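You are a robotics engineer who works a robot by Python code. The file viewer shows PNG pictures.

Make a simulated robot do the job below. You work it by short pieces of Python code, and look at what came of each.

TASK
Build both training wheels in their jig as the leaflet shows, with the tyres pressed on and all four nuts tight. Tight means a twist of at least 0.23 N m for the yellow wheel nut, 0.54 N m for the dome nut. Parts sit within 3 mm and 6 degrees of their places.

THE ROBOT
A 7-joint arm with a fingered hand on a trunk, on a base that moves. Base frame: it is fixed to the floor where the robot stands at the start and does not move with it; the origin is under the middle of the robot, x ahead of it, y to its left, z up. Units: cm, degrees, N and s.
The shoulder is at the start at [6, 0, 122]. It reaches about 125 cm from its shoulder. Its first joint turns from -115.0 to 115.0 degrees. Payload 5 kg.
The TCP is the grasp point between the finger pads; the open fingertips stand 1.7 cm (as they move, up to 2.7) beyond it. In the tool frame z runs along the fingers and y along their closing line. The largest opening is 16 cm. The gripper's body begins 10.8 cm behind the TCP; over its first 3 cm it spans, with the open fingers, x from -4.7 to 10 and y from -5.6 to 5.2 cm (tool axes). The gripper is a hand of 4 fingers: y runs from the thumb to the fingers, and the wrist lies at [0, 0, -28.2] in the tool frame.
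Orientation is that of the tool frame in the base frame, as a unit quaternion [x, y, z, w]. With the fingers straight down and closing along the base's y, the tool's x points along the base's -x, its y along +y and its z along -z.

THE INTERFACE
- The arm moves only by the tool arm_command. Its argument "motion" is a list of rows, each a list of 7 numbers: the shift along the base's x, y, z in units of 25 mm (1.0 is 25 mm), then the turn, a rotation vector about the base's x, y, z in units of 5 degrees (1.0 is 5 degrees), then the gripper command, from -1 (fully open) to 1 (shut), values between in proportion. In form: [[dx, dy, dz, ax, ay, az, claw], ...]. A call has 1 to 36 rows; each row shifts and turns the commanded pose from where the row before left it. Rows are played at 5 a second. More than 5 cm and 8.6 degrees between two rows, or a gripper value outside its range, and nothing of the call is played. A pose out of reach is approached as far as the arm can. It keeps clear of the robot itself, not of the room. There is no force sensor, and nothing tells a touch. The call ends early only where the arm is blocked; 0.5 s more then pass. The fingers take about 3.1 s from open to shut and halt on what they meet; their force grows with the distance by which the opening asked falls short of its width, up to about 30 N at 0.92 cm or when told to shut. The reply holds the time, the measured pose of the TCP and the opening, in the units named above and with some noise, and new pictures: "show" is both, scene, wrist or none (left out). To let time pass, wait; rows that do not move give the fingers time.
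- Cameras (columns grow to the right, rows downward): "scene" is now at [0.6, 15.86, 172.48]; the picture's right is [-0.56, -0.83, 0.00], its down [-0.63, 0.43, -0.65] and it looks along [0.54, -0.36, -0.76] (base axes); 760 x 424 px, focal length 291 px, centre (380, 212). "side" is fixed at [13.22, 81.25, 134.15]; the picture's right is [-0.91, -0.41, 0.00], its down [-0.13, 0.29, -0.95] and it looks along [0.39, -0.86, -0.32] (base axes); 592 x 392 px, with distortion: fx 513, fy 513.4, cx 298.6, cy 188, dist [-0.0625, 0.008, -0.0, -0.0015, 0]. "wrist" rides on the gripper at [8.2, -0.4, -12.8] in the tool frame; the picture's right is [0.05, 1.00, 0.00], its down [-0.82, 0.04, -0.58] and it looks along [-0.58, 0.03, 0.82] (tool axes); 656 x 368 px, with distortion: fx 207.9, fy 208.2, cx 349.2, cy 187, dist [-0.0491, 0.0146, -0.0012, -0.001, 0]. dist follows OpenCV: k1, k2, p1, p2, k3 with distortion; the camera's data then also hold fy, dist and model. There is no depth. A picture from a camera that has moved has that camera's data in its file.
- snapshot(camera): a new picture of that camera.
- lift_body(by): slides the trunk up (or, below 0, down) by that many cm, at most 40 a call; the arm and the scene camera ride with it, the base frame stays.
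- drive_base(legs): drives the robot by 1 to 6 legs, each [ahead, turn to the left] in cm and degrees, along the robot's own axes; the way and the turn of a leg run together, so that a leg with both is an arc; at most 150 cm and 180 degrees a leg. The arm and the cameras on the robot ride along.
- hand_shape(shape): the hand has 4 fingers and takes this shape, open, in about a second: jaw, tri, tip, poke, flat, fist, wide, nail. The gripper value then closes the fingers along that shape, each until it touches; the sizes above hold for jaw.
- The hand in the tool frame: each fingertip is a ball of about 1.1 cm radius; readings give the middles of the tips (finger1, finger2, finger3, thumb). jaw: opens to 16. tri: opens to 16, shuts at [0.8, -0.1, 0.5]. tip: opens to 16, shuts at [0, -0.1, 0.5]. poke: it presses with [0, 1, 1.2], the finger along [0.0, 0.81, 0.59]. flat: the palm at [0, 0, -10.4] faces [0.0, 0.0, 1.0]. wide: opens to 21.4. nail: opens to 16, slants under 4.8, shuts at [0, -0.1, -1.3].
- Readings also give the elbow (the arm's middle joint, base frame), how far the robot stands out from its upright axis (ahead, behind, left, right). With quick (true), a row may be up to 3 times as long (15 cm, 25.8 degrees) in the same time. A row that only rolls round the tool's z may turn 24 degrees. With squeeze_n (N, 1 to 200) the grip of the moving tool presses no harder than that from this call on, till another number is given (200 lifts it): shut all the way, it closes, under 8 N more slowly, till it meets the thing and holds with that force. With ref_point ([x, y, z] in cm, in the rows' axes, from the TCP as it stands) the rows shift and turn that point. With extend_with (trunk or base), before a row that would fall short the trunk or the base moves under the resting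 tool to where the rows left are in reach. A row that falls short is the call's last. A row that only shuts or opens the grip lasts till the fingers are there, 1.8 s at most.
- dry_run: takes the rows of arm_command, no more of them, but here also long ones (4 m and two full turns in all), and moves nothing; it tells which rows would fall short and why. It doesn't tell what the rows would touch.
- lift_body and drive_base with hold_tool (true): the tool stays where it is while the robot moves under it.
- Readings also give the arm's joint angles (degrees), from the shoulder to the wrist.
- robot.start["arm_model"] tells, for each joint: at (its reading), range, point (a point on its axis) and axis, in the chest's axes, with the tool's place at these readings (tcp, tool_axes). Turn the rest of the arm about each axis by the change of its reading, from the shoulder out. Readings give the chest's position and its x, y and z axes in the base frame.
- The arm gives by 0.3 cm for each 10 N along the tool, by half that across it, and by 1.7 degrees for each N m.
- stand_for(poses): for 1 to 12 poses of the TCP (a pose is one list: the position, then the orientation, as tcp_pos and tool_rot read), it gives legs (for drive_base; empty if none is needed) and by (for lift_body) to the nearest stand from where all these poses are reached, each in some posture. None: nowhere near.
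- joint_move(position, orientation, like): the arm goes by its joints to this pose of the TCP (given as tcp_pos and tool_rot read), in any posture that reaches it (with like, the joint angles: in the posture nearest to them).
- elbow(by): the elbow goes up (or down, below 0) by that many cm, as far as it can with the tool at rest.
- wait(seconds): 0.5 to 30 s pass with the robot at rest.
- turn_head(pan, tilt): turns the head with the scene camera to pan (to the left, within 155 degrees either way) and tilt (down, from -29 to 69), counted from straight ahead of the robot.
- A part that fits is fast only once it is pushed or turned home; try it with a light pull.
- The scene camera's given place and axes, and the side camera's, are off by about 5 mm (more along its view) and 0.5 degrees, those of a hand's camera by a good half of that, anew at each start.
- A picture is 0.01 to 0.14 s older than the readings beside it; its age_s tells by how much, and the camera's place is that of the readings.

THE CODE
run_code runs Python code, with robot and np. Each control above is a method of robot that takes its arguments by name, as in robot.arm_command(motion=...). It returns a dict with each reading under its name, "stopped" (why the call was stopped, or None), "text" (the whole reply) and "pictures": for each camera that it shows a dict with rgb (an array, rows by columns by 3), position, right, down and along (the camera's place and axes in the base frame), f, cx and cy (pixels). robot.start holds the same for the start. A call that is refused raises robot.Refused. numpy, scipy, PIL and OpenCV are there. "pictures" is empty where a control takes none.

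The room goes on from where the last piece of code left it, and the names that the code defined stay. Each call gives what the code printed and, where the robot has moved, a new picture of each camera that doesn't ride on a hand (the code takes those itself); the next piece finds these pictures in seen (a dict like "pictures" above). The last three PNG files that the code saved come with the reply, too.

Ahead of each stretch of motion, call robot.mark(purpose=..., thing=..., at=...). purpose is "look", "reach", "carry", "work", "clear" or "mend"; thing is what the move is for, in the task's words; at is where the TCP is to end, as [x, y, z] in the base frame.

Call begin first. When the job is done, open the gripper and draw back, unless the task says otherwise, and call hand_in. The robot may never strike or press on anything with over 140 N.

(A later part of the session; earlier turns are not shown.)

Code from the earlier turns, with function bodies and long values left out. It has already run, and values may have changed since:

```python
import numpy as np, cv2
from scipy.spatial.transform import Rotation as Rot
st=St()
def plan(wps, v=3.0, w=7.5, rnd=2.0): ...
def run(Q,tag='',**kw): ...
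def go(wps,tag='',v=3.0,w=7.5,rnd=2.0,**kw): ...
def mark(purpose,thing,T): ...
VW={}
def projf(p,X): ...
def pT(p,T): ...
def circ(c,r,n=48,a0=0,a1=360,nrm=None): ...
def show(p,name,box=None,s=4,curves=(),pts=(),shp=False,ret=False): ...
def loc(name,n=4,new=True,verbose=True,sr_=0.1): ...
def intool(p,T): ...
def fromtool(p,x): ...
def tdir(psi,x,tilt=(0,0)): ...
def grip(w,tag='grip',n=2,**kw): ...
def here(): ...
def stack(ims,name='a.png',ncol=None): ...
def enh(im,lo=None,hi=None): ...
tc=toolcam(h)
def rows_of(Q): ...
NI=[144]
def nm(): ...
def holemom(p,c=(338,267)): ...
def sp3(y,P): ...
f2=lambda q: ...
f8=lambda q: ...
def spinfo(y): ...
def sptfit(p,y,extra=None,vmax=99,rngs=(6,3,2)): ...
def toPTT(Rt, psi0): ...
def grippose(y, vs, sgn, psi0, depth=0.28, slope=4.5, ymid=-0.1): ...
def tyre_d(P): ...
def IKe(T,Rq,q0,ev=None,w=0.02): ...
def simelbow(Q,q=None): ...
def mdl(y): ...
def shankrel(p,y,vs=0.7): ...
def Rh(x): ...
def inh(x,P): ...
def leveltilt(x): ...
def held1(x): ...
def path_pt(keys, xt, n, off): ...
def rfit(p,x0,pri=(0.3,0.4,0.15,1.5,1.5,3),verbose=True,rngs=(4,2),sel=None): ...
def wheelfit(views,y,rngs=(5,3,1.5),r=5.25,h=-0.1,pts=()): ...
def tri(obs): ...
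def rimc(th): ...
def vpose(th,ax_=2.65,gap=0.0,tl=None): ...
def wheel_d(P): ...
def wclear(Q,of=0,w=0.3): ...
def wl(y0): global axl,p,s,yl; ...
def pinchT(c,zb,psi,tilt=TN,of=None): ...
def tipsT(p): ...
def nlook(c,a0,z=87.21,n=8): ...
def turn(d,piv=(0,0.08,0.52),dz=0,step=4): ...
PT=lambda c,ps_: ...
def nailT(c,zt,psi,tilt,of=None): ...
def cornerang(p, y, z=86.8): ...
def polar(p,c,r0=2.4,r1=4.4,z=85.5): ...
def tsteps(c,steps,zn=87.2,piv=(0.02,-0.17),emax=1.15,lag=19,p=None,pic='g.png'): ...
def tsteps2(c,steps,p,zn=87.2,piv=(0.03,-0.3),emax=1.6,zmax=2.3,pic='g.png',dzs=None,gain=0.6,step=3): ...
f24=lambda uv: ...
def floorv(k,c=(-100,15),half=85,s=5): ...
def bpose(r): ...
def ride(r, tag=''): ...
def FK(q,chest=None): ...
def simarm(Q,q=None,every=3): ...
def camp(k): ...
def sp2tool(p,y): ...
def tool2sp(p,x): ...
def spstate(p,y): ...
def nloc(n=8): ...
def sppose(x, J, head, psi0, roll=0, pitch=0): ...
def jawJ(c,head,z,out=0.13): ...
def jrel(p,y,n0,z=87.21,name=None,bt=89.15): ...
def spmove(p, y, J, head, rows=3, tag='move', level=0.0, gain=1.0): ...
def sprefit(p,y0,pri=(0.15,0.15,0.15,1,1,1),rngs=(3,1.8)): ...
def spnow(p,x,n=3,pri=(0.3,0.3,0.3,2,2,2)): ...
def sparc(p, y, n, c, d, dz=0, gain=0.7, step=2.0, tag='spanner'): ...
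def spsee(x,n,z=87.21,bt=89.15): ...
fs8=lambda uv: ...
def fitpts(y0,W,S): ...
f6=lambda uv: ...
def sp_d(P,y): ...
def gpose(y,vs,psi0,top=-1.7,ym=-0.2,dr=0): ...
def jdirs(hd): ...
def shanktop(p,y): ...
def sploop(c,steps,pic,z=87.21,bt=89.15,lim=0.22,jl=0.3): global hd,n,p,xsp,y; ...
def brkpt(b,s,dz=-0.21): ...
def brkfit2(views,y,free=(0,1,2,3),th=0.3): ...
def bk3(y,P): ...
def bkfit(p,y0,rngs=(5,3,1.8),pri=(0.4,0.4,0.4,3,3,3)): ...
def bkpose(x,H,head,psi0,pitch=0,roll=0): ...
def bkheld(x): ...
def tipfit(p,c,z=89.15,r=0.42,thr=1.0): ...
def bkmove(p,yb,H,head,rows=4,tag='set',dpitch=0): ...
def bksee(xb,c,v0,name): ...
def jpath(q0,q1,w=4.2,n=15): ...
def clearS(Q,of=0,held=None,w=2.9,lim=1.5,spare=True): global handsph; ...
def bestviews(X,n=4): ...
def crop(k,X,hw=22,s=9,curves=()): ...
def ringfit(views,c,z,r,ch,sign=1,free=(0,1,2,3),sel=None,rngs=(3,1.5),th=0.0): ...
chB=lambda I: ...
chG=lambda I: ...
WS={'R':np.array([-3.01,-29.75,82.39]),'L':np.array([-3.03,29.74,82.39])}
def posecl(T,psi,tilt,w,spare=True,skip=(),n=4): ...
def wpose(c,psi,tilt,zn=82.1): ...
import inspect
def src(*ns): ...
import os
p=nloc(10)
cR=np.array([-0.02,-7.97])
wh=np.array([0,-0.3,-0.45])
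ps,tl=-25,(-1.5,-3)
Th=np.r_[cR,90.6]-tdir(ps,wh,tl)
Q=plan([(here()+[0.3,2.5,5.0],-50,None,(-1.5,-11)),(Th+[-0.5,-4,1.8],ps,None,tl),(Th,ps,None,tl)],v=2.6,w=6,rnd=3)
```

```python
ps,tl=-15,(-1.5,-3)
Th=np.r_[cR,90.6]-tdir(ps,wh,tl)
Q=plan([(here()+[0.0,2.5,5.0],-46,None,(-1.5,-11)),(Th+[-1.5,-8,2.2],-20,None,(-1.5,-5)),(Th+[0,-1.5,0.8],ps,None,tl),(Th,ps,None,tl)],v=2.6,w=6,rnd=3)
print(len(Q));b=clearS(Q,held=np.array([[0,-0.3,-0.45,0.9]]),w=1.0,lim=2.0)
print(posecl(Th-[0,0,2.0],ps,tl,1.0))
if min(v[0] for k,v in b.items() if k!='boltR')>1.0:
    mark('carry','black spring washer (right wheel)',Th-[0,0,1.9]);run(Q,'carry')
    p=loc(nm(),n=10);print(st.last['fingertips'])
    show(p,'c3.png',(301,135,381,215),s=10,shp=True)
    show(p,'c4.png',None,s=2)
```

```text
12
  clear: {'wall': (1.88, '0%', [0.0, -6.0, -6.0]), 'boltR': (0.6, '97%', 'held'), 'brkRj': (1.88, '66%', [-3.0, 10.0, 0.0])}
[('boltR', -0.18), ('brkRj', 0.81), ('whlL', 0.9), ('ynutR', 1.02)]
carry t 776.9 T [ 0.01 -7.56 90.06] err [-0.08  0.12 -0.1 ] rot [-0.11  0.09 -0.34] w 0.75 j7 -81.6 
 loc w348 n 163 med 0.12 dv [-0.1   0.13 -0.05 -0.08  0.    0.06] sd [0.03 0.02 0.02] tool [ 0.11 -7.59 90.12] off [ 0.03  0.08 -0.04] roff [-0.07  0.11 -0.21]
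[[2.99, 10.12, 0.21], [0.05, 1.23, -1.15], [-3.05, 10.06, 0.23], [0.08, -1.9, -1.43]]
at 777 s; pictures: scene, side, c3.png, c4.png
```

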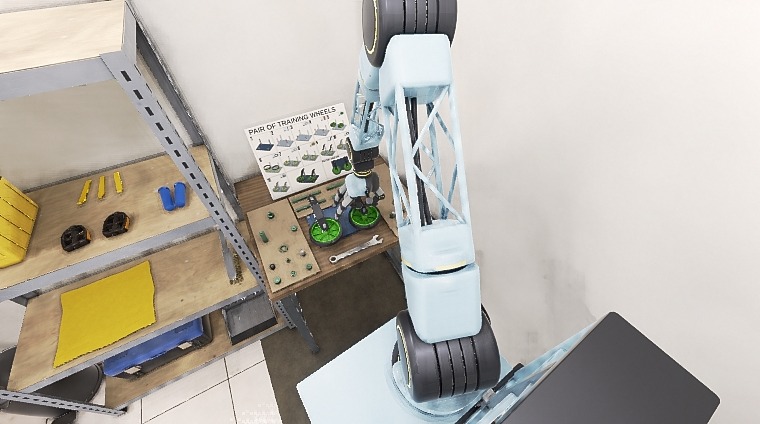

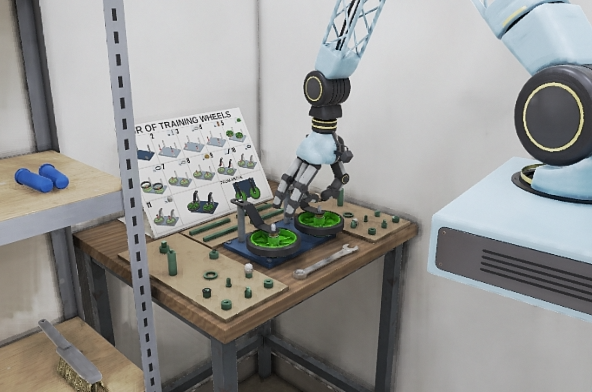

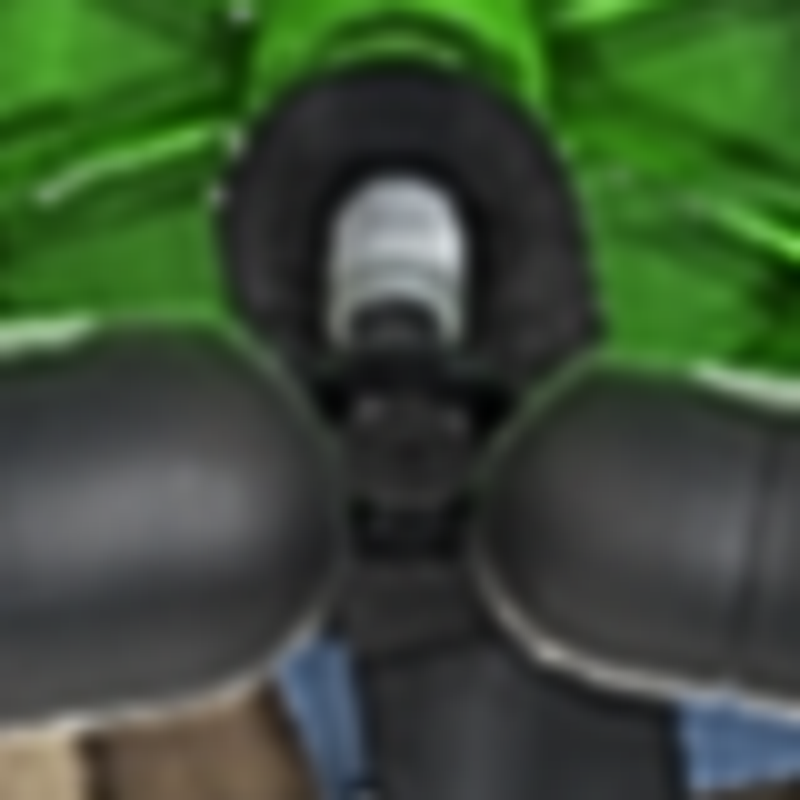

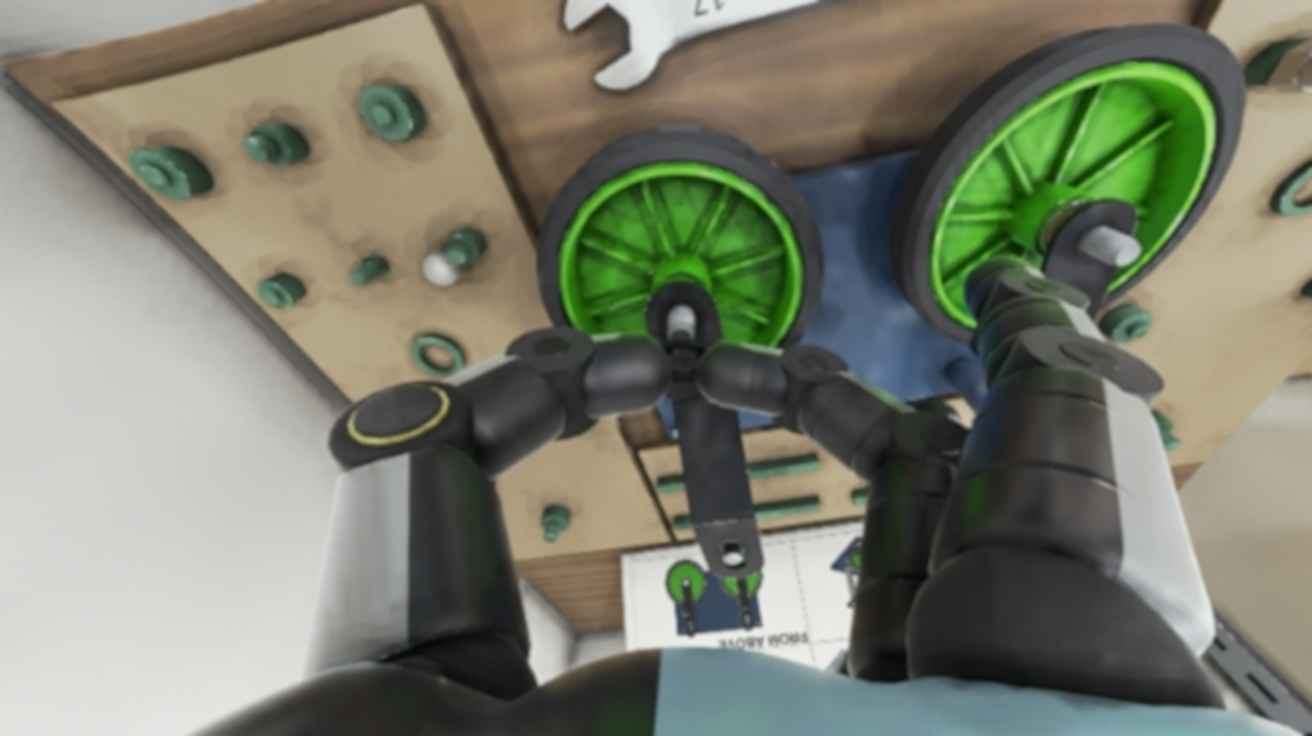

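```python
def wash_render(y,box,ss=6,ID=1.04,OD=1.8,th=0.2):
    # y: x,y,z,lean about tool y, lean about tool x ; returns cover of the washer in the box
    W,H=box[2]-box[0],box[3]-box[1];Rw=Rot.from_rotvec(np.radians([y[4],y[3],0]))
    f=lambda P:np.round((((projf(tc,y[:3]+Rw.apply(P))-box[:2])+.5)*ss-.5)*16).astype(np.int32)
    def fill(P):
        a=np.zeros((H*ss,W*ss),np.uint8);cv2.fillConvexPoly(a,cv2.convexHull(f(P)),255,cv2.LINE_AA,4);return a.astype(np.float32)/255
    o=fill(np.vstack([circ([0,0,s*th/2],OD/2,32)[0] for s in(-1,1)]));hl=fill(circ([0,0,-th/2],ID/2,32)[0])*fill(circ([0,0,th/2],ID/2,32)[0])
    return o*(1-hl)
box=np.array([321,160,361,200])
def wov(k,y,lo=0,hi=90,s=12):
    q=VW[k];im=cv2.resize(enh(q['rgb'][box[1]:box[3],box[0]:box[2]],lo,hi),None,fx=s,fy=s,interpolation=cv2.INTER_CUBIC)
    m=wash_render(np.array(y,float),box,ss=s);cs,_=cv2.findContours((m>.5).astype(np.uint8),cv2.RETR_LIST,cv2.CHAIN_APPROX_NONE);a=im.copy()
    for c in cs:
        for pt in c[::7,0]: cv2.circle(a,tuple(int(t) for t in pt),1,(255,0,0),-1)
    return im,a
y0=[0.0,-0.3,-0.45,0,0]
a,b=wov('w347',y0,0,140);c,d=wov('w348',y0,10,70);stack([a,b,c,d],'c5.png',2)
print(projf(tc,np.array([[0,-0.3,-0.45],[0.1,-0.3,-0.45],[0,-0.2,-0.45],[0,-0.3,-0.55]])))
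print(intool(p,[cR[0],cR[1],89.15]))
```

```text
[[341.31 179.02]
 [341.37 177.81]
 [342.74 179.09]
 [341.28 179.81]]
[ 0.08 -0.42  0.96]
at 777 s; pictures: c5.png
```

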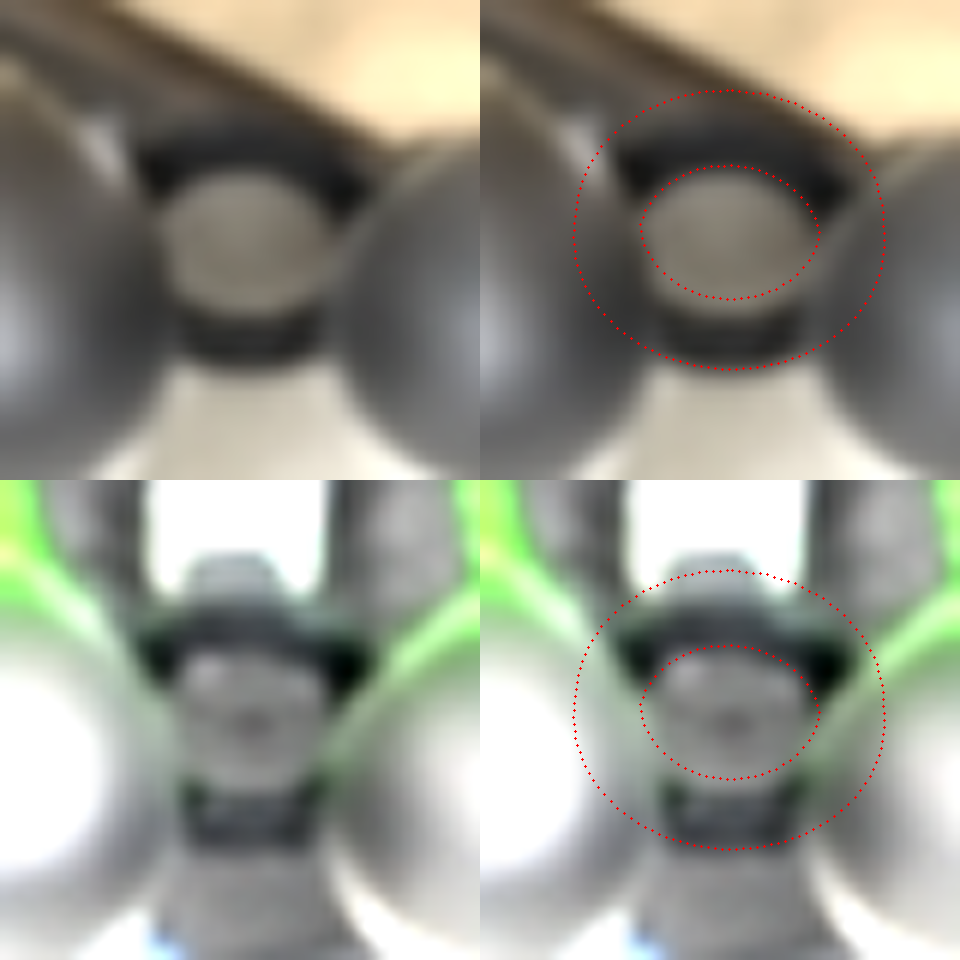

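```python
def boltov(p,c,name=None,lo=0,hi=220,s=14,box=(321,140,361,195),wh=None):
    cs=[circ([c[0],c[1],89.15],0.42,24)[0],circ([c[0],c[1],89.07],0.5,24)[0],circ([c[0],c[1],87.48],0.5,24)[0],circ([c[0],c[1],87.48],1.5,40)[0]]
    q=dict(p,rgb=enh(p['rgb'],lo,hi));a=show(q,'',box,s=s,ret=True);b=show(q,'',box,s=s,ret=True,curves=cs)
    if name: stack([a,b],name)
    return a,b
boltov(p,cR,'c6.png')
```

```text
at 777 s; pictures: c6.png
```

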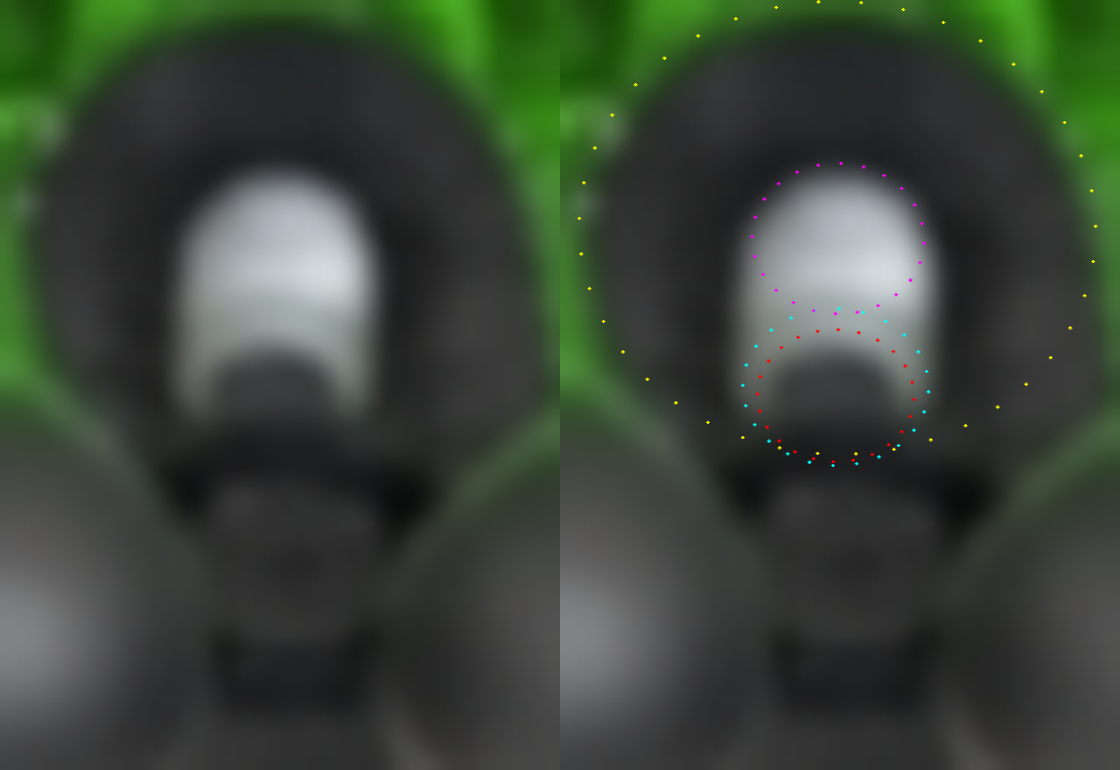

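```python
cR=np.array([0.02,-7.98]);wh=np.array([-0.03,-0.31,-0.5]);tl=(-1.5,1)
def wsee(c,name,n=10):
    p=loc(nm(),n=n,verbose=False);print('w%d'%NI[0],'off',st.off,'bolt tip in tool',intool(p,[c[0],c[1],89.15]),'tips',st.last['fingertips'][1],st.last['fingertips'][3])
    a,b=boltov(p,c,None,0,160,s=12,box=(321,150,361,200));stack([a,b],name);return p
T1=np.r_[cR,89.15+0.28]-tdir(ps,wh,tl)-st.off
go([(T1+[0,0,0.4],ps,None,tl),(T1,ps,None,tl)],'down',v=0.5,w=2.5,rnd=0.3)
p=wsee(cR,'c7.png')
```

```text
down t 778.0 T [ 0.02 -7.67 88.99] err [-0.01  0.08  0.01] rot [-0.12 -0.07  0.05] w 0.75 j7 -82.4 
w349 off [ 0.14 -0.04  0.11] bolt tip in tool [ 0.1  -0.23 -0.07] tips [0.05, 1.23, -1.15] [0.08, -1.9, -1.43]
at 778 s; pictures: scene, side, c7.png
```

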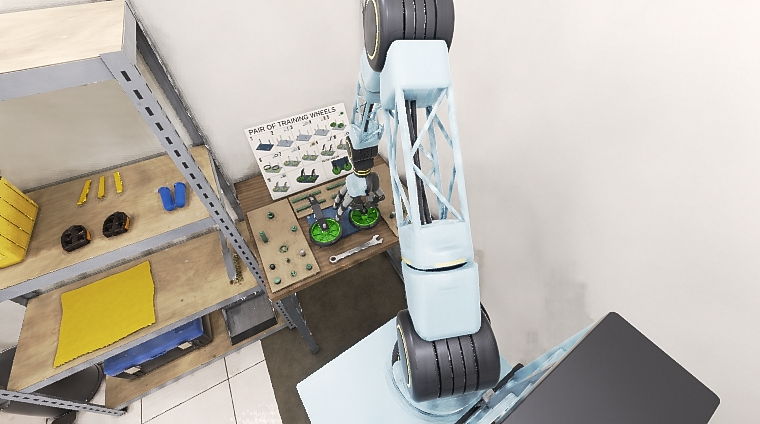

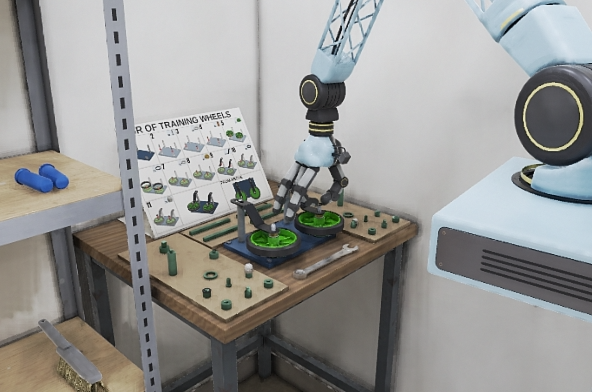

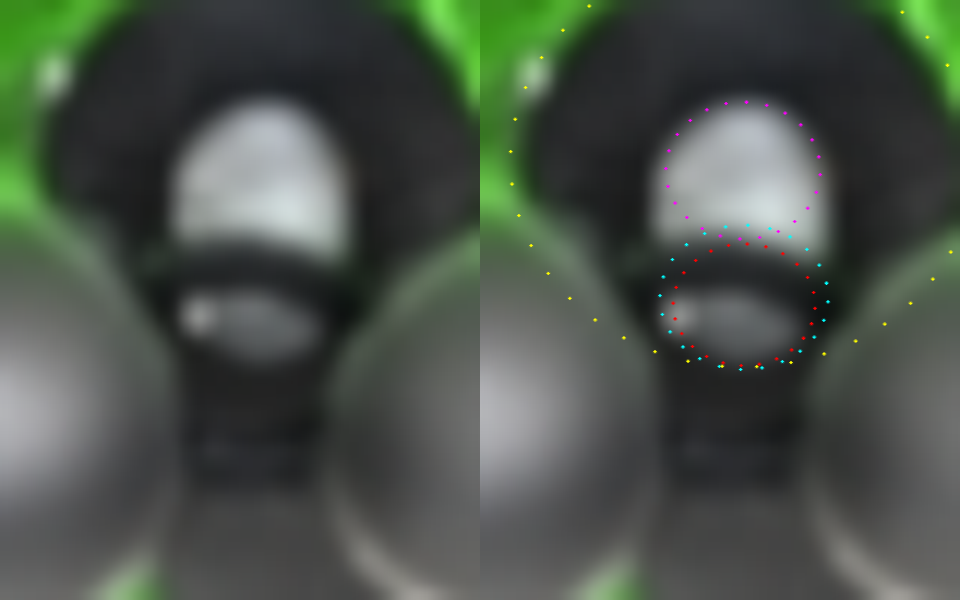

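```python
def tipto(p,c,x,z=89.15):
    # commanded T that brings the bolt tip to tool point x
    return here()+(np.array([c[0],c[1],z])-fromtool(p,x))
A=tipto(p,cR,[-0.02,-0.32,-0.2]);B=tipto(p,cR,[-0.02,-0.32,-0.85])
run(np.array([np.r_[t,ps,tl,st.g] for t in (A,A+(B-A)*0.15,A+(B-A)*0.45,A+(B-A)*0.75,B)]),'on')
p=wsee(cR,'c8.png')
```

```text
on t 779.3 T [ 0.13 -7.58 88.27] err [0.19 0.02 0.07] rot [-0.11 -0.41  0.05] w 0.75 j7 -82.2 
w350 off [0.14 0.01 0.03] bolt tip in tool [-0.03 -0.37 -0.93] tips [0.05, 1.23, -1.15] [0.08, -1.9, -1.43]
at 779 s; pictures: scene, side, c8.png
```

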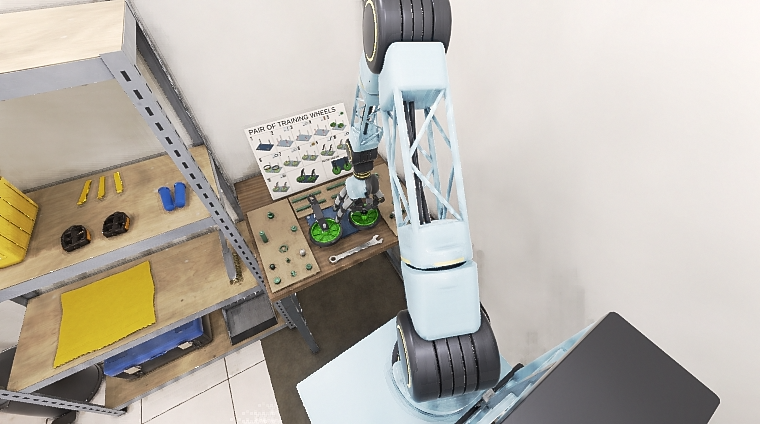

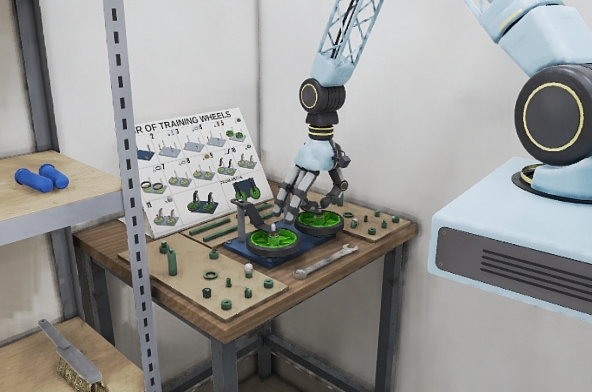

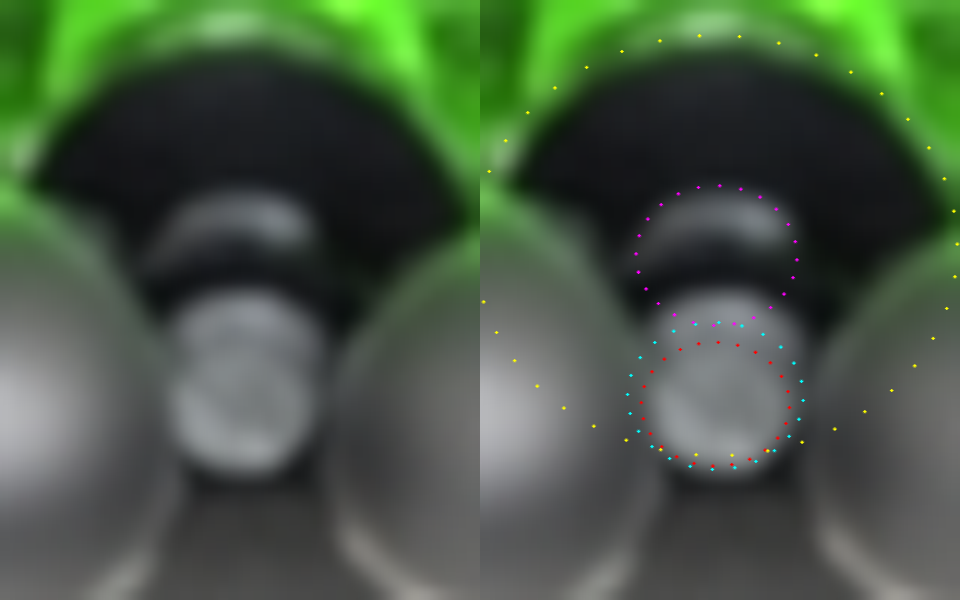

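```python
mark('clear','black spring washer (right wheel)',here()+[0,0,3.5])
grip(2.7,n=3)
go([(here()+[0,0,3.0],None,None,None)],'up',v=1.2)
p=loc(nm(),n=12,verbose=False)
uv=pT(p,[cR[0],cR[1],88])[0].astype(int);bx=(uv[0]-22,uv[1]-22,uv[0]+22,uv[1]+22)
q=dict(p,rgb=enh(p['rgb'],5,90))
stack([show(q,'',bx,s=12,ret=True),show(q,'',bx,s=12,ret=True,curves=[circ([*cR,87.68],0.9,30)[0],circ([*cR,87.48],0.9,30)[0],circ([*cR,89.15],0.42,20)[0],circ([*cR,87.68],0.5,20)[0]])],'c9.png')
```

```text
grip t 781.1 T [ 0.14 -7.57 88.28] err [0.2  0.04 0.08] rot [-0.11 -0.41  0.05] w 2.67 j7 -82.2 
  tips [0.05, 2.45, -1.16] [0.01, -2.65, -1.36]
up t 782.2 T [ 0.04 -7.54 91.07] err [ 0.11  0.06 -0.13] rot [-0.11 -0.41  0.05] w 2.67 j7 -82.3
at 782 s; pictures: scene, side, c9.png
```

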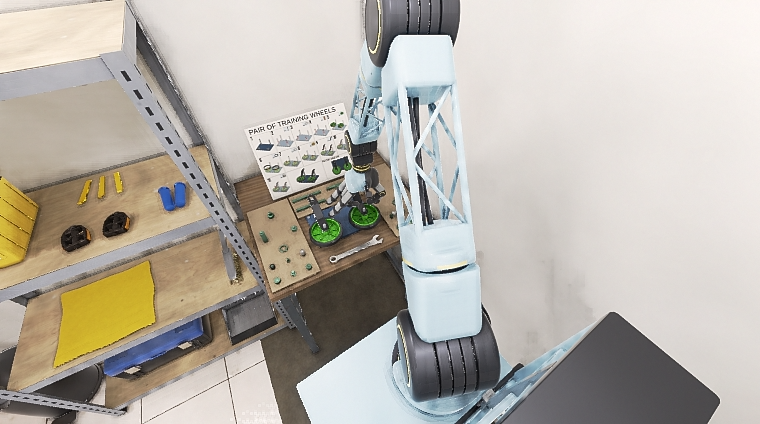

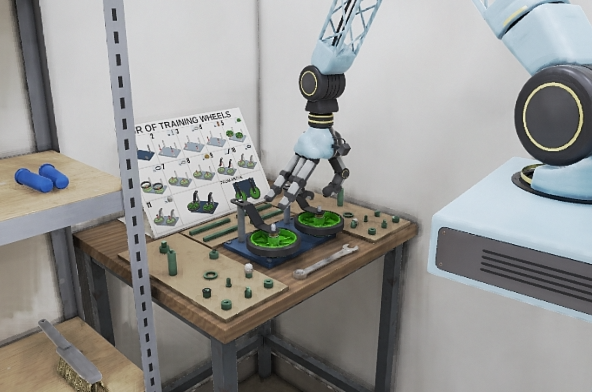

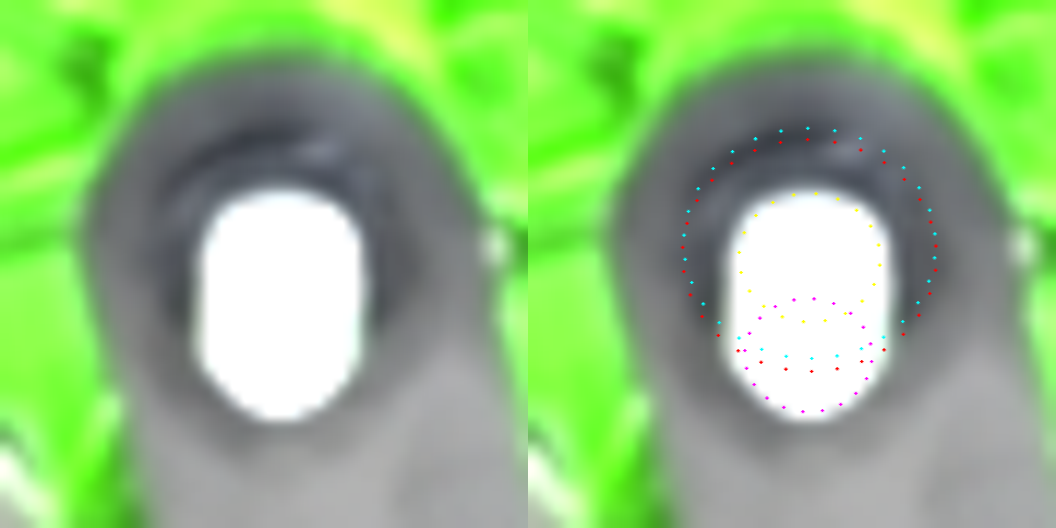

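```python
print(WS)
ps,tl=32,(-1.5,0)
cW=np.array(WS['L'][:2]);Tg=wpose(cW,ps,tl,82.05);Th=Tg+[0,0,1.9]
Q=plan([(here()+[-1.5,2.5,3.2],-8,None,None),(np.array([-3,22,94.0]),28,None,tl),(Th+[0,-0.3,3],ps,2.6,tl),(Th,ps,2.6,tl)],v=3.6,w=7,rnd=4)
print(len(Q));b=clearS(Q,w=2.7,lim=2.0,spare=False);print(posecl(Tg,ps,tl,2.6,spare=False,n=6),posecl(Tg,ps,tl,1.0,spare=True,n=6));print(simelbow(Q))
if min(v[0] for k,v in b.items() if k not in('pegBL','boltR'))>1.0:
    mark('reach','black spring washer (left wheel)',Tg);run(Q,'reach')
    p=loc(nm(),n=10)
    uv=pT(p,[cW[0],cW[1],82.3])[0].astype(int);bx=(uv[0]-24,uv[1]-24,uv[0]+24,uv[1]+24)
    stack([show(p,'',bx,s=11,ret=True,shp=True),show(p,'',bx,s=11,ret=True,curves=[circ([*cW,82.39],0.9,30)[0],circ([*cW,82.19],0.9,30)[0],circ([*cW,82.39],0.52,20)[0]])],'c10.png')
```

```text
{'R': array([ -3.01, -29.75,  82.39]), 'L': array([-3.03, 29.74, 82.39])}
15
  clear: {}
[('pegBL', 0.63), ('boardL', 0.92), ('slvL', 1.16), ('holdL', 1.57), ('table', 1.77), ('pegOL', 3.14)] [('pegBL', 0.03), ('boardL', 0.94), ('slvL', 1.21), ('table', 1.77), ('holdL', 2.09), ('pegOL', 3.24)]
(array([-5.2, -4.5, -3.1, -1.6, -0.1,  1.4,  2.9,  4.4,  6. ,  7.6,  9.5, 11.5, 13.5, 14.6, 15.1]), array([ -7.,  48.,  13., 111., -21.,  24., -81.]))
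Traceback (most recent call last):
  File "code408", line 6, in <module>
    if min(v[0] for k,v in b.items() if k not in('pegBL','boltR'))>1.0:
       ~~~^^^^^^^^^^^^^^^^^^^^^^^^^^^^^^^^^^^^^^^^^^^^^^^^^^^^^^^^
ValueError: min() iterable argument is empty
at 782 s; pictures: none, as the robot has not moved
```

```python
def mincl(b,skip=()): return min([9]+[v[0] for k,v in b.items() if k not in skip])
mark('reach','black spring washer (left wheel)',Tg);run(Q,'reach')
p=loc(nm(),n=10)
uv=pT(p,[cW[0],cW[1],82.3])[0].astype(int);bx=(uv[0]-24,uv[1]-24,uv[0]+24,uv[1]+24)
stack([show(p,'',bx,s=11,ret=True,shp=True),show(p,'',bx,s=11,ret=True,curves=[circ([*cW,82.39],0.9,30)[0],circ([*cW,82.19],0.9,30)[0],circ([*cW,82.39],0.52,20)[0]])],'c10.png')
print(st.last['fingertips'],st.last['joint angles'])
```

```text
reach t 785.7 T [-3.33 29.84 83.95] err [-0.19 -0.08  0.24] rot [ 0.08  0.1  -0.16] w 2.66 j7 -81.7 
 loc w352 n 127 med 0.13 dv [0.05 0.03 0.02 0.09 0.07 0.07] sd [0.02 0.03 0.02] tool [-3.2  29.77 83.85] off [-0.06 -0.14  0.15] roff [ 0.19  0.2  -0.13]
[[3.0, 12.19, -1.27], [0.05, 2.45, -1.16], [-2.98, 12.27, -1.36], [0.0, -2.58, -1.43]] [-6.7, 47.5, 13.3, 111.1, -20.6, 24.0, -81.7]
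at 786 s; pictures: scene, side, c10.png
```

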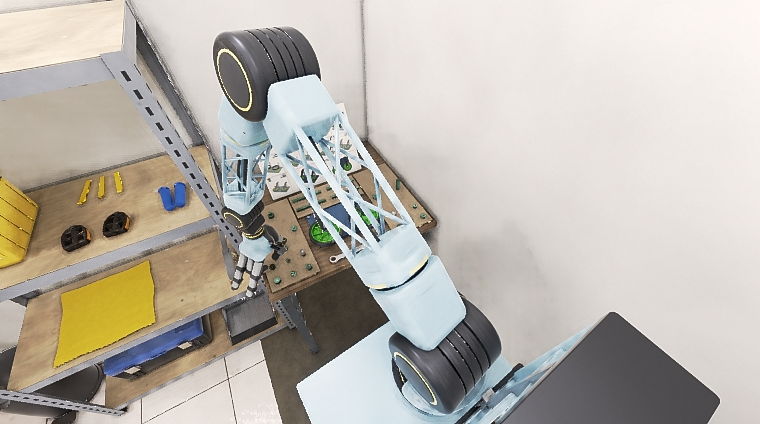

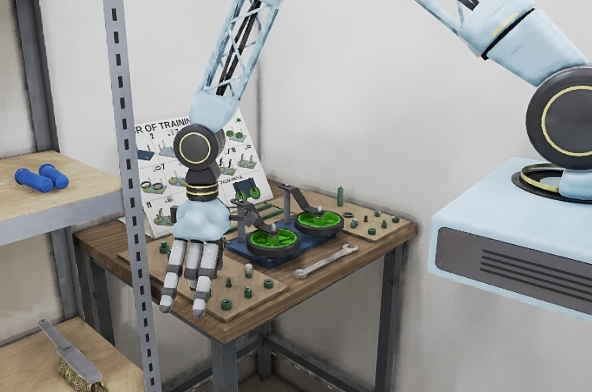

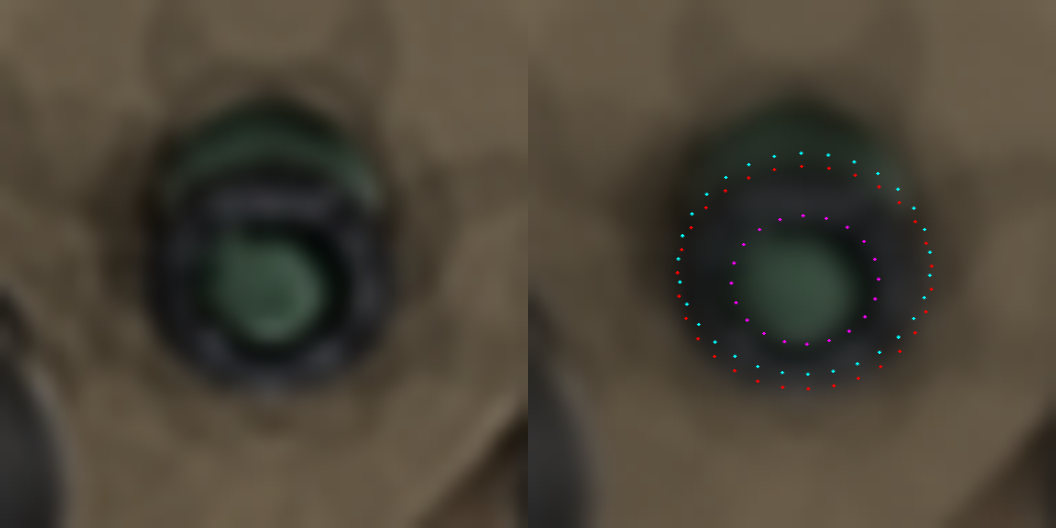

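```python
cW2=cW+tdir(ps,(-0.05,-0.03,0))[:2]
Tg=wpose(cW2,ps,tl,82.05)-st.off*[1,1,0.7]
go([(Tg+[0,0,0.6],ps,None,tl),(Tg,ps,None,tl)],'down',v=0.7,rnd=0.3)
p=loc(nm(),n=8);print('washer in tool',intool(p,[*cW2,82.29]))
uv=pT(p,[cW[0],cW[1],82.3])[0].astype(int);bx=(uv[0]-30,uv[1]-24,uv[0]+30,uv[1]+24)
stack([show(p,'',bx,s=9,ret=True,shp=True),show(p,'',bx,s=9,ret=True,curves=[circ([*cW2,82.39],0.9,30)[0],circ([*cW2,82.19],0.9,30)[0],circ([*cW2,82.39],0.52,20)[0]])],'c11.png')
```

```text
down t 786.9 T [-2.96 29.99 81.85] err [ 0.06 -0.07  0.15] rot [ 0.23  0.04 -0.16] w 2.66 j7 -81.3 
 loc w353 n 108 med 0.11 dv [0.02 0.1  0.07 0.07 0.03 0.02] sd [0.02 0.03 0.02] tool [-2.91 30.02 81.79] off [ 0.11 -0.04  0.09] roff [ 0.12  0.22 -0.12]
washer in tool [ 0.2  -0.19 -0.5 ]
at 787 s; pictures: scene, side, c11.png
```

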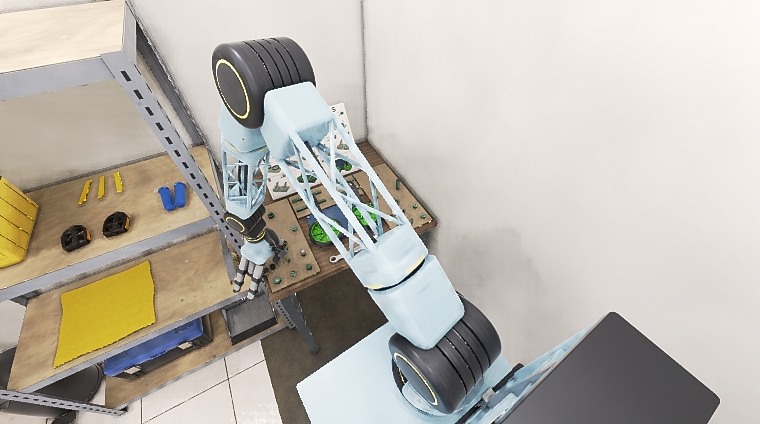

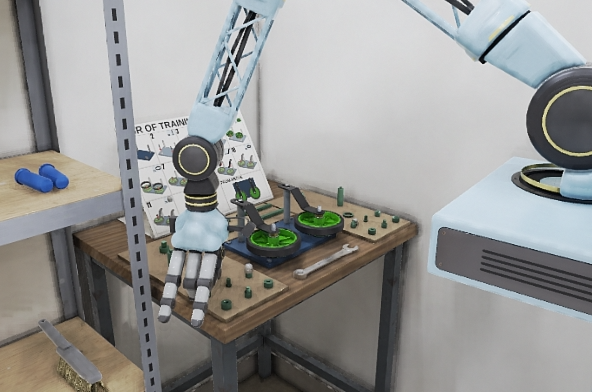

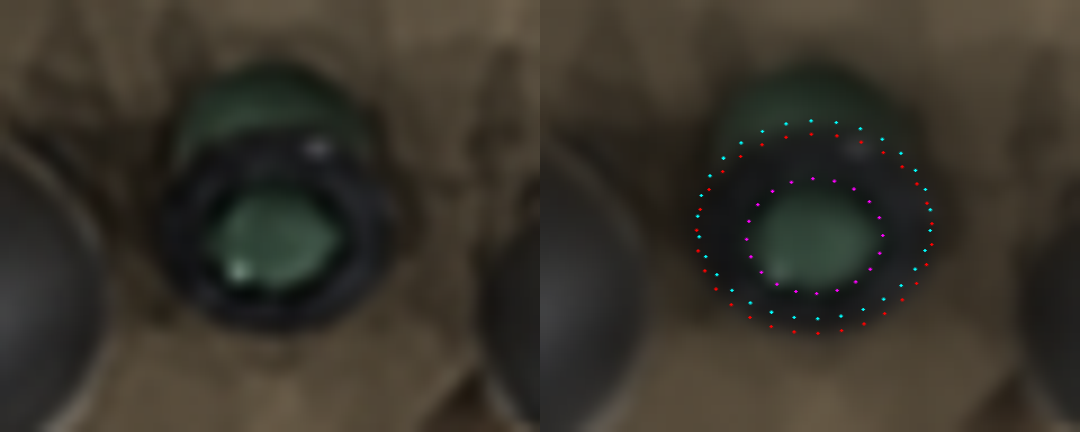

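```python
T1=here()+tdir(ps,(0.15,0.03,0),tl)
run(np.array([np.r_[T1,ps,tl,st.g]]),'centre')
grip(0,n=4,squeeze_n=5)
mark('carry','black spring washer (left wheel)',[0.02,8.3,88.3])
go([(here()+[0,0,3.2],None,None,None)],'lift',v=0.8)
p=loc(nm(),n=12,verbose=False);kL='w%d'%NI[0];print(st.last['fingertips'])
a,b=wov(kL,[-0.03,-0.3,-0.5,0,0],0,140);stack([a,b],'c12.png')
```

```text
centre t 787.3 T [-3.22 29.97 81.81] err [-0.05 -0.03  0.11] rot [ 0.23  0.04 -0.16] w 2.66 j7 -81.2 
grip t 789.4 T [-3.06 29.97 81.85] err [ 0.11 -0.03  0.15] rot [ 0.23  0.04 -0.16] w 0.92 j7 -81.2 
  tips [-0.07, 1.28, -1.16] [0.0, -1.87, -1.33]
lift t 791.2 T [-3.17 30.2  84.97] err [-0.    0.2   0.07] rot [ 0.23  0.04 -0.16] w 0.91 j7 -81.6 
[[2.95, 9.98, 0.14], [-0.07, 1.28, -1.16], [-3.06, 9.98, 0.27], [0.0, -1.87, -1.33]]
at 791 s; pictures: scene, side, c12.png
```

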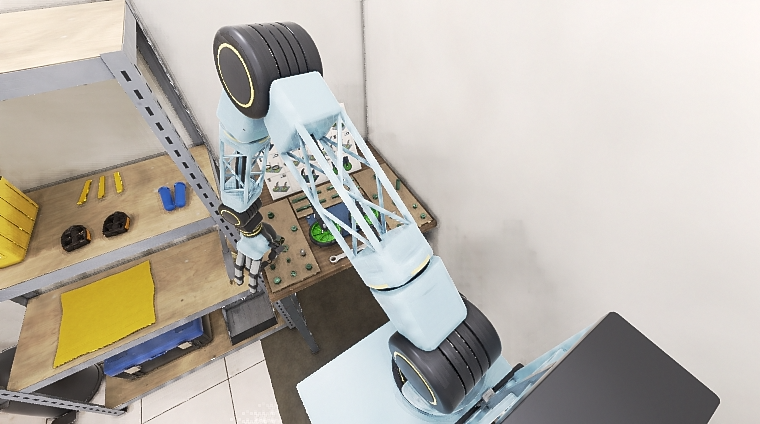

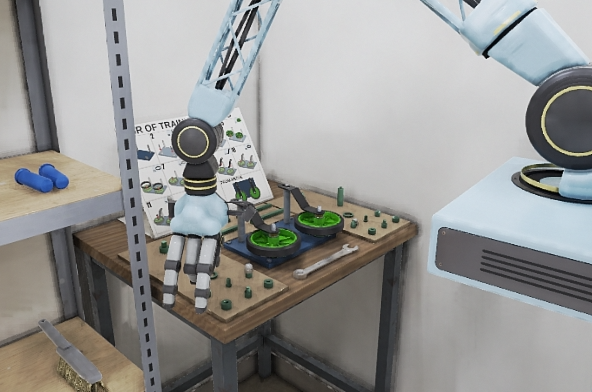

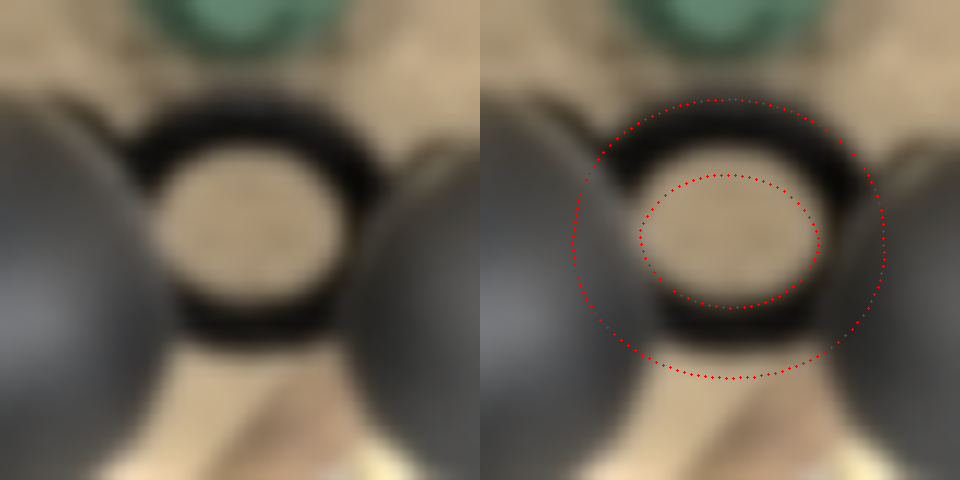

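```python
cL=np.array([0.03,8.02]);wh=np.array([0.06,-0.3,-0.48]);ps,tl=28,(-1.5,0)
Th=np.r_[cL,90.1]-tdir(ps,wh,tl)
Q=plan([(here()+[0.2,-1.5,5.0],None,None,None),(Th+[-0.7,5,2.2],ps,None,tl),(Th+[0,0.3,1.0],ps,None,tl),(Th,ps,None,tl)],v=2.6,w=6,rnd=3)
print(len(Q));b=clearS(Q,held=np.array([[0,-0.3,-0.45,0.9]]),w=1.0,lim=2.0)
print(posecl(Th-[0,0,1.4],ps,tl,1.0))
if mincl(b,('boltL',))>1.0:
    run(Q,'carry');p=wsee(cL,'c13.png')
```

```text
12
  clear: {'boltL': (0.07, '97%', 'held'), 'brkLj': (1.67, '97%', 'held'), 'ynutL': (1.92, '97%', 'held')}
[('boltL', -0.13), ('brkLj', 0.86), ('ynutL', 1.15), ('hubL', 2.16)]
carry t 794.0 T [-0.1   8.28 89.86] err [-0.03 -0.04  0.23] rot [-0.15  0.05 -0.08] w 0.91 j7 -98.8 
w355 off [ 0.02 -0.1   0.1 ] bolt tip in tool [ 0.03 -0.23  0.57] tips [-0.07, 1.28, -1.16] [0.0, -1.87, -1.33]
at 794 s; pictures: scene, side, c13.png
```

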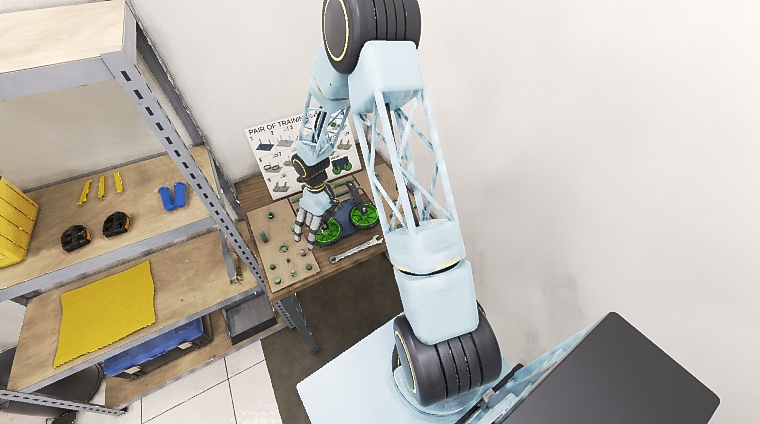

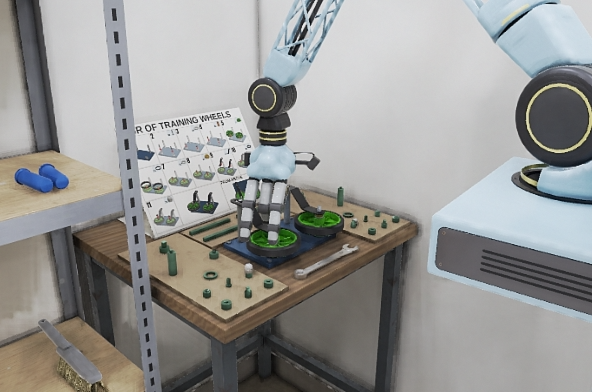

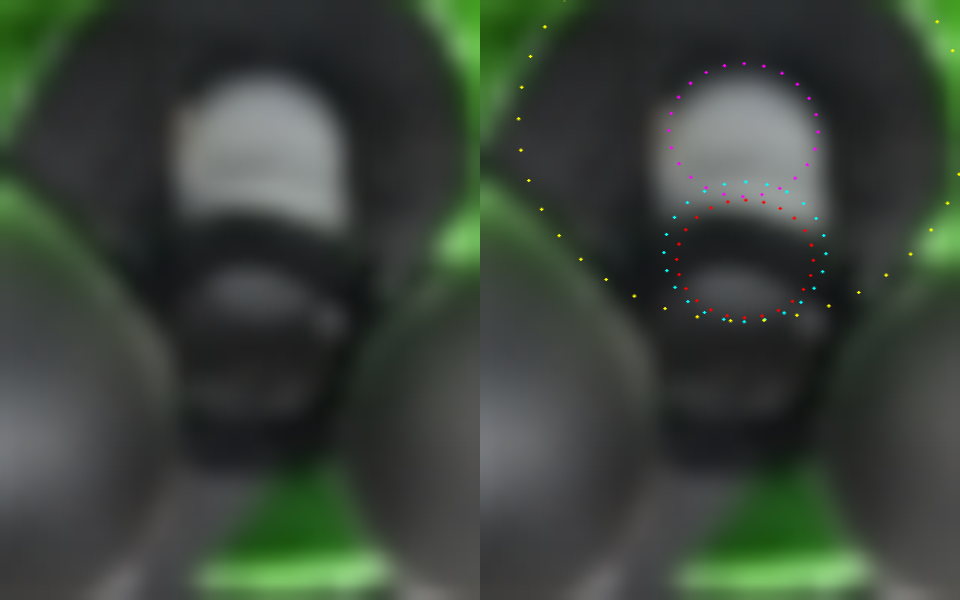

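```python
A=tipto(p,cL,[0.06,-0.28,-0.2])
run(np.array([np.r_[t,ps,tl,st.g] for t in (A+[0,0,0.4],A+[0,0,0.1],A)]),'down')
p=wsee(cL,'c14.png');x=intool(p,[*cL,89.15])
A=tipto(p,cL,[0.06,-0.28,min(x[2],-0.15)]);B=tipto(p,cL,[0.06,-0.28,-0.85])
if np.hypot(x[0]-0.06,x[1]+0.28)<0.2:
    run(np.array([np.r_[t,ps,tl,st.g] for t in (A,A+(B-A)*0.2,A+(B-A)*0.5,A+(B-A)*0.8,B)]),'on')
    p=wsee(cL,'c15.png')
```

```text
down t 795.1 T [ 0.13  8.36 89.01] err [ 0.2  -0.04  0.15] rot [-0.15  0.05  0.05] w 0.91 j7 -98.3 
w356 off [0.1  0.03 0.13] bolt tip in tool [ 0.19 -0.36 -0.17] tips [-0.07, 1.28, -1.16] [0.0, -1.87, -1.33]
on t 796.5 T [-0.12  8.35 88.3 ] err [0.04 0.06 0.12] rot [-0.11 -0.06  0.05] w 0.82 j7 -98.1 
w357 off [ 0.04 -0.06 -0.01] bolt tip in tool [-0.03 -0.22 -0.99] tips [-0.07, 1.28, -1.16] [-0.01, -1.79, -1.48]
at 796 s; pictures: scene, side, c14.png, c15.png
```

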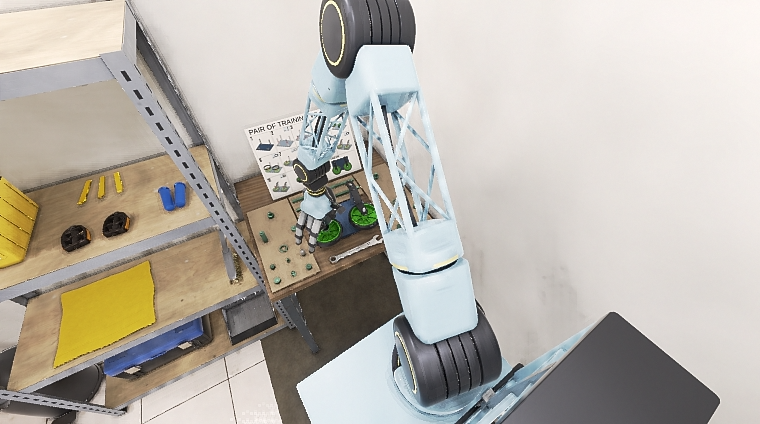

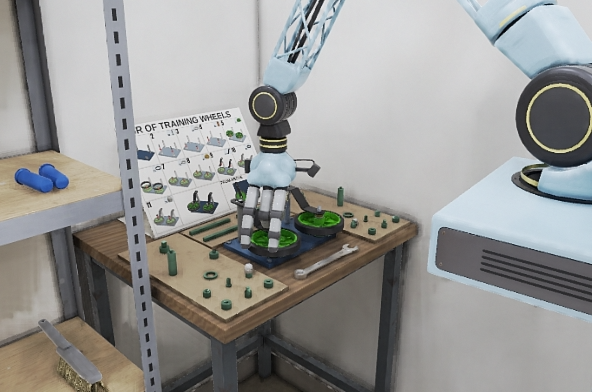

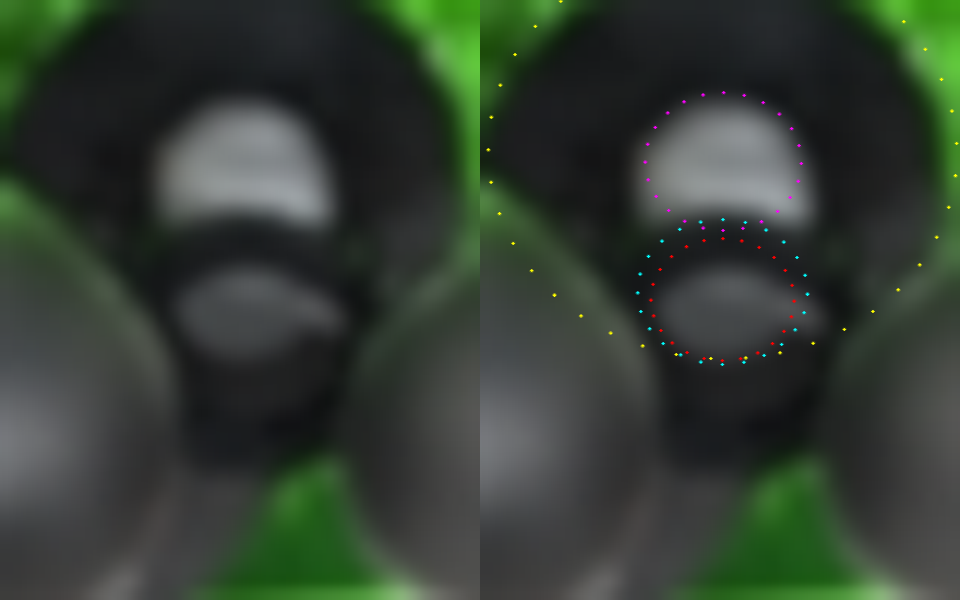

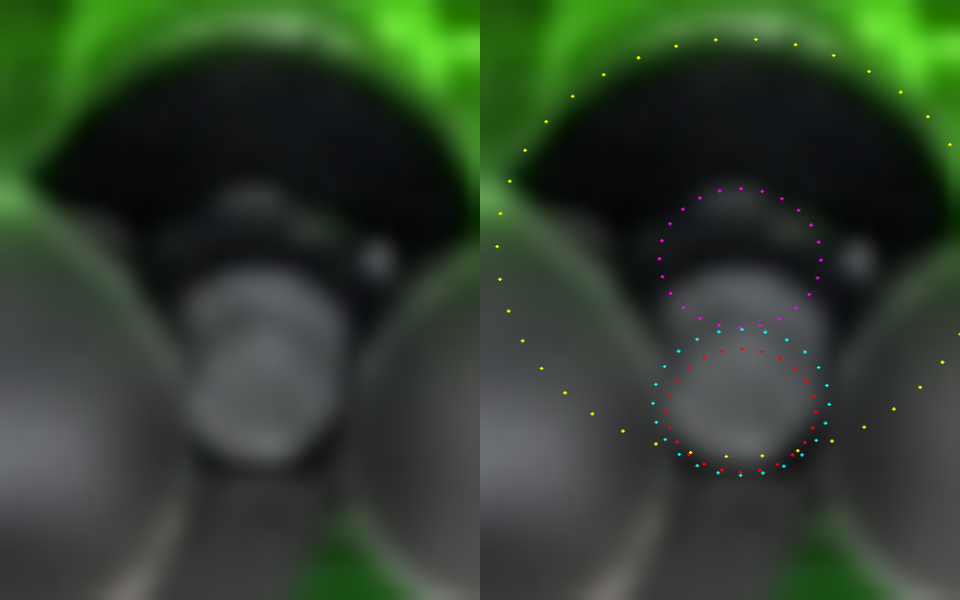

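```python
mark('clear','black spring washer (left wheel)',here()+[0,0,3.0])
grip(3.0,n=3)
go([(here()+[0,0,3.0],None,None,None)],'up',v=1.2)
p=loc(nm(),n=16,verbose=False)
uv=pT(p,[cL[0],cL[1],88])[0].astype(int);bx=(uv[0]-22,uv[1]-22,uv[0]+22,uv[1]+22)
q=dict(p,rgb=enh(p['rgb'],5,90))
stack([show(q,'',bx,s=12,ret=True),show(q,'',bx,s=12,ret=True,curves=[circ([*cL,87.68],0.9,30)[0],circ([*cL,87.48],0.9,30)[0],circ([*cL,89.15],0.42,20)[0],circ([*cL,87.68],0.5,20)[0]])],'c16.png')
show(p,'c17.png',None,s=2)
```

```text
grip t 798.4 T [-0.14  8.36 88.29] err [0.02 0.08 0.11] rot [-0.15  0.05  0.05] w 2.99 j7 -98.1 
  tips [0.03, 2.44, -1.19] [0.0, -2.88, -1.37]
up t 799.4 T [-0.15  8.41 91.34] err [0.01 0.13 0.16] rot [-0.1  -0.06  0.16] w 2.99 j7 -98.8
at 799 s; pictures: scene, side, c16.png, c17.png
```

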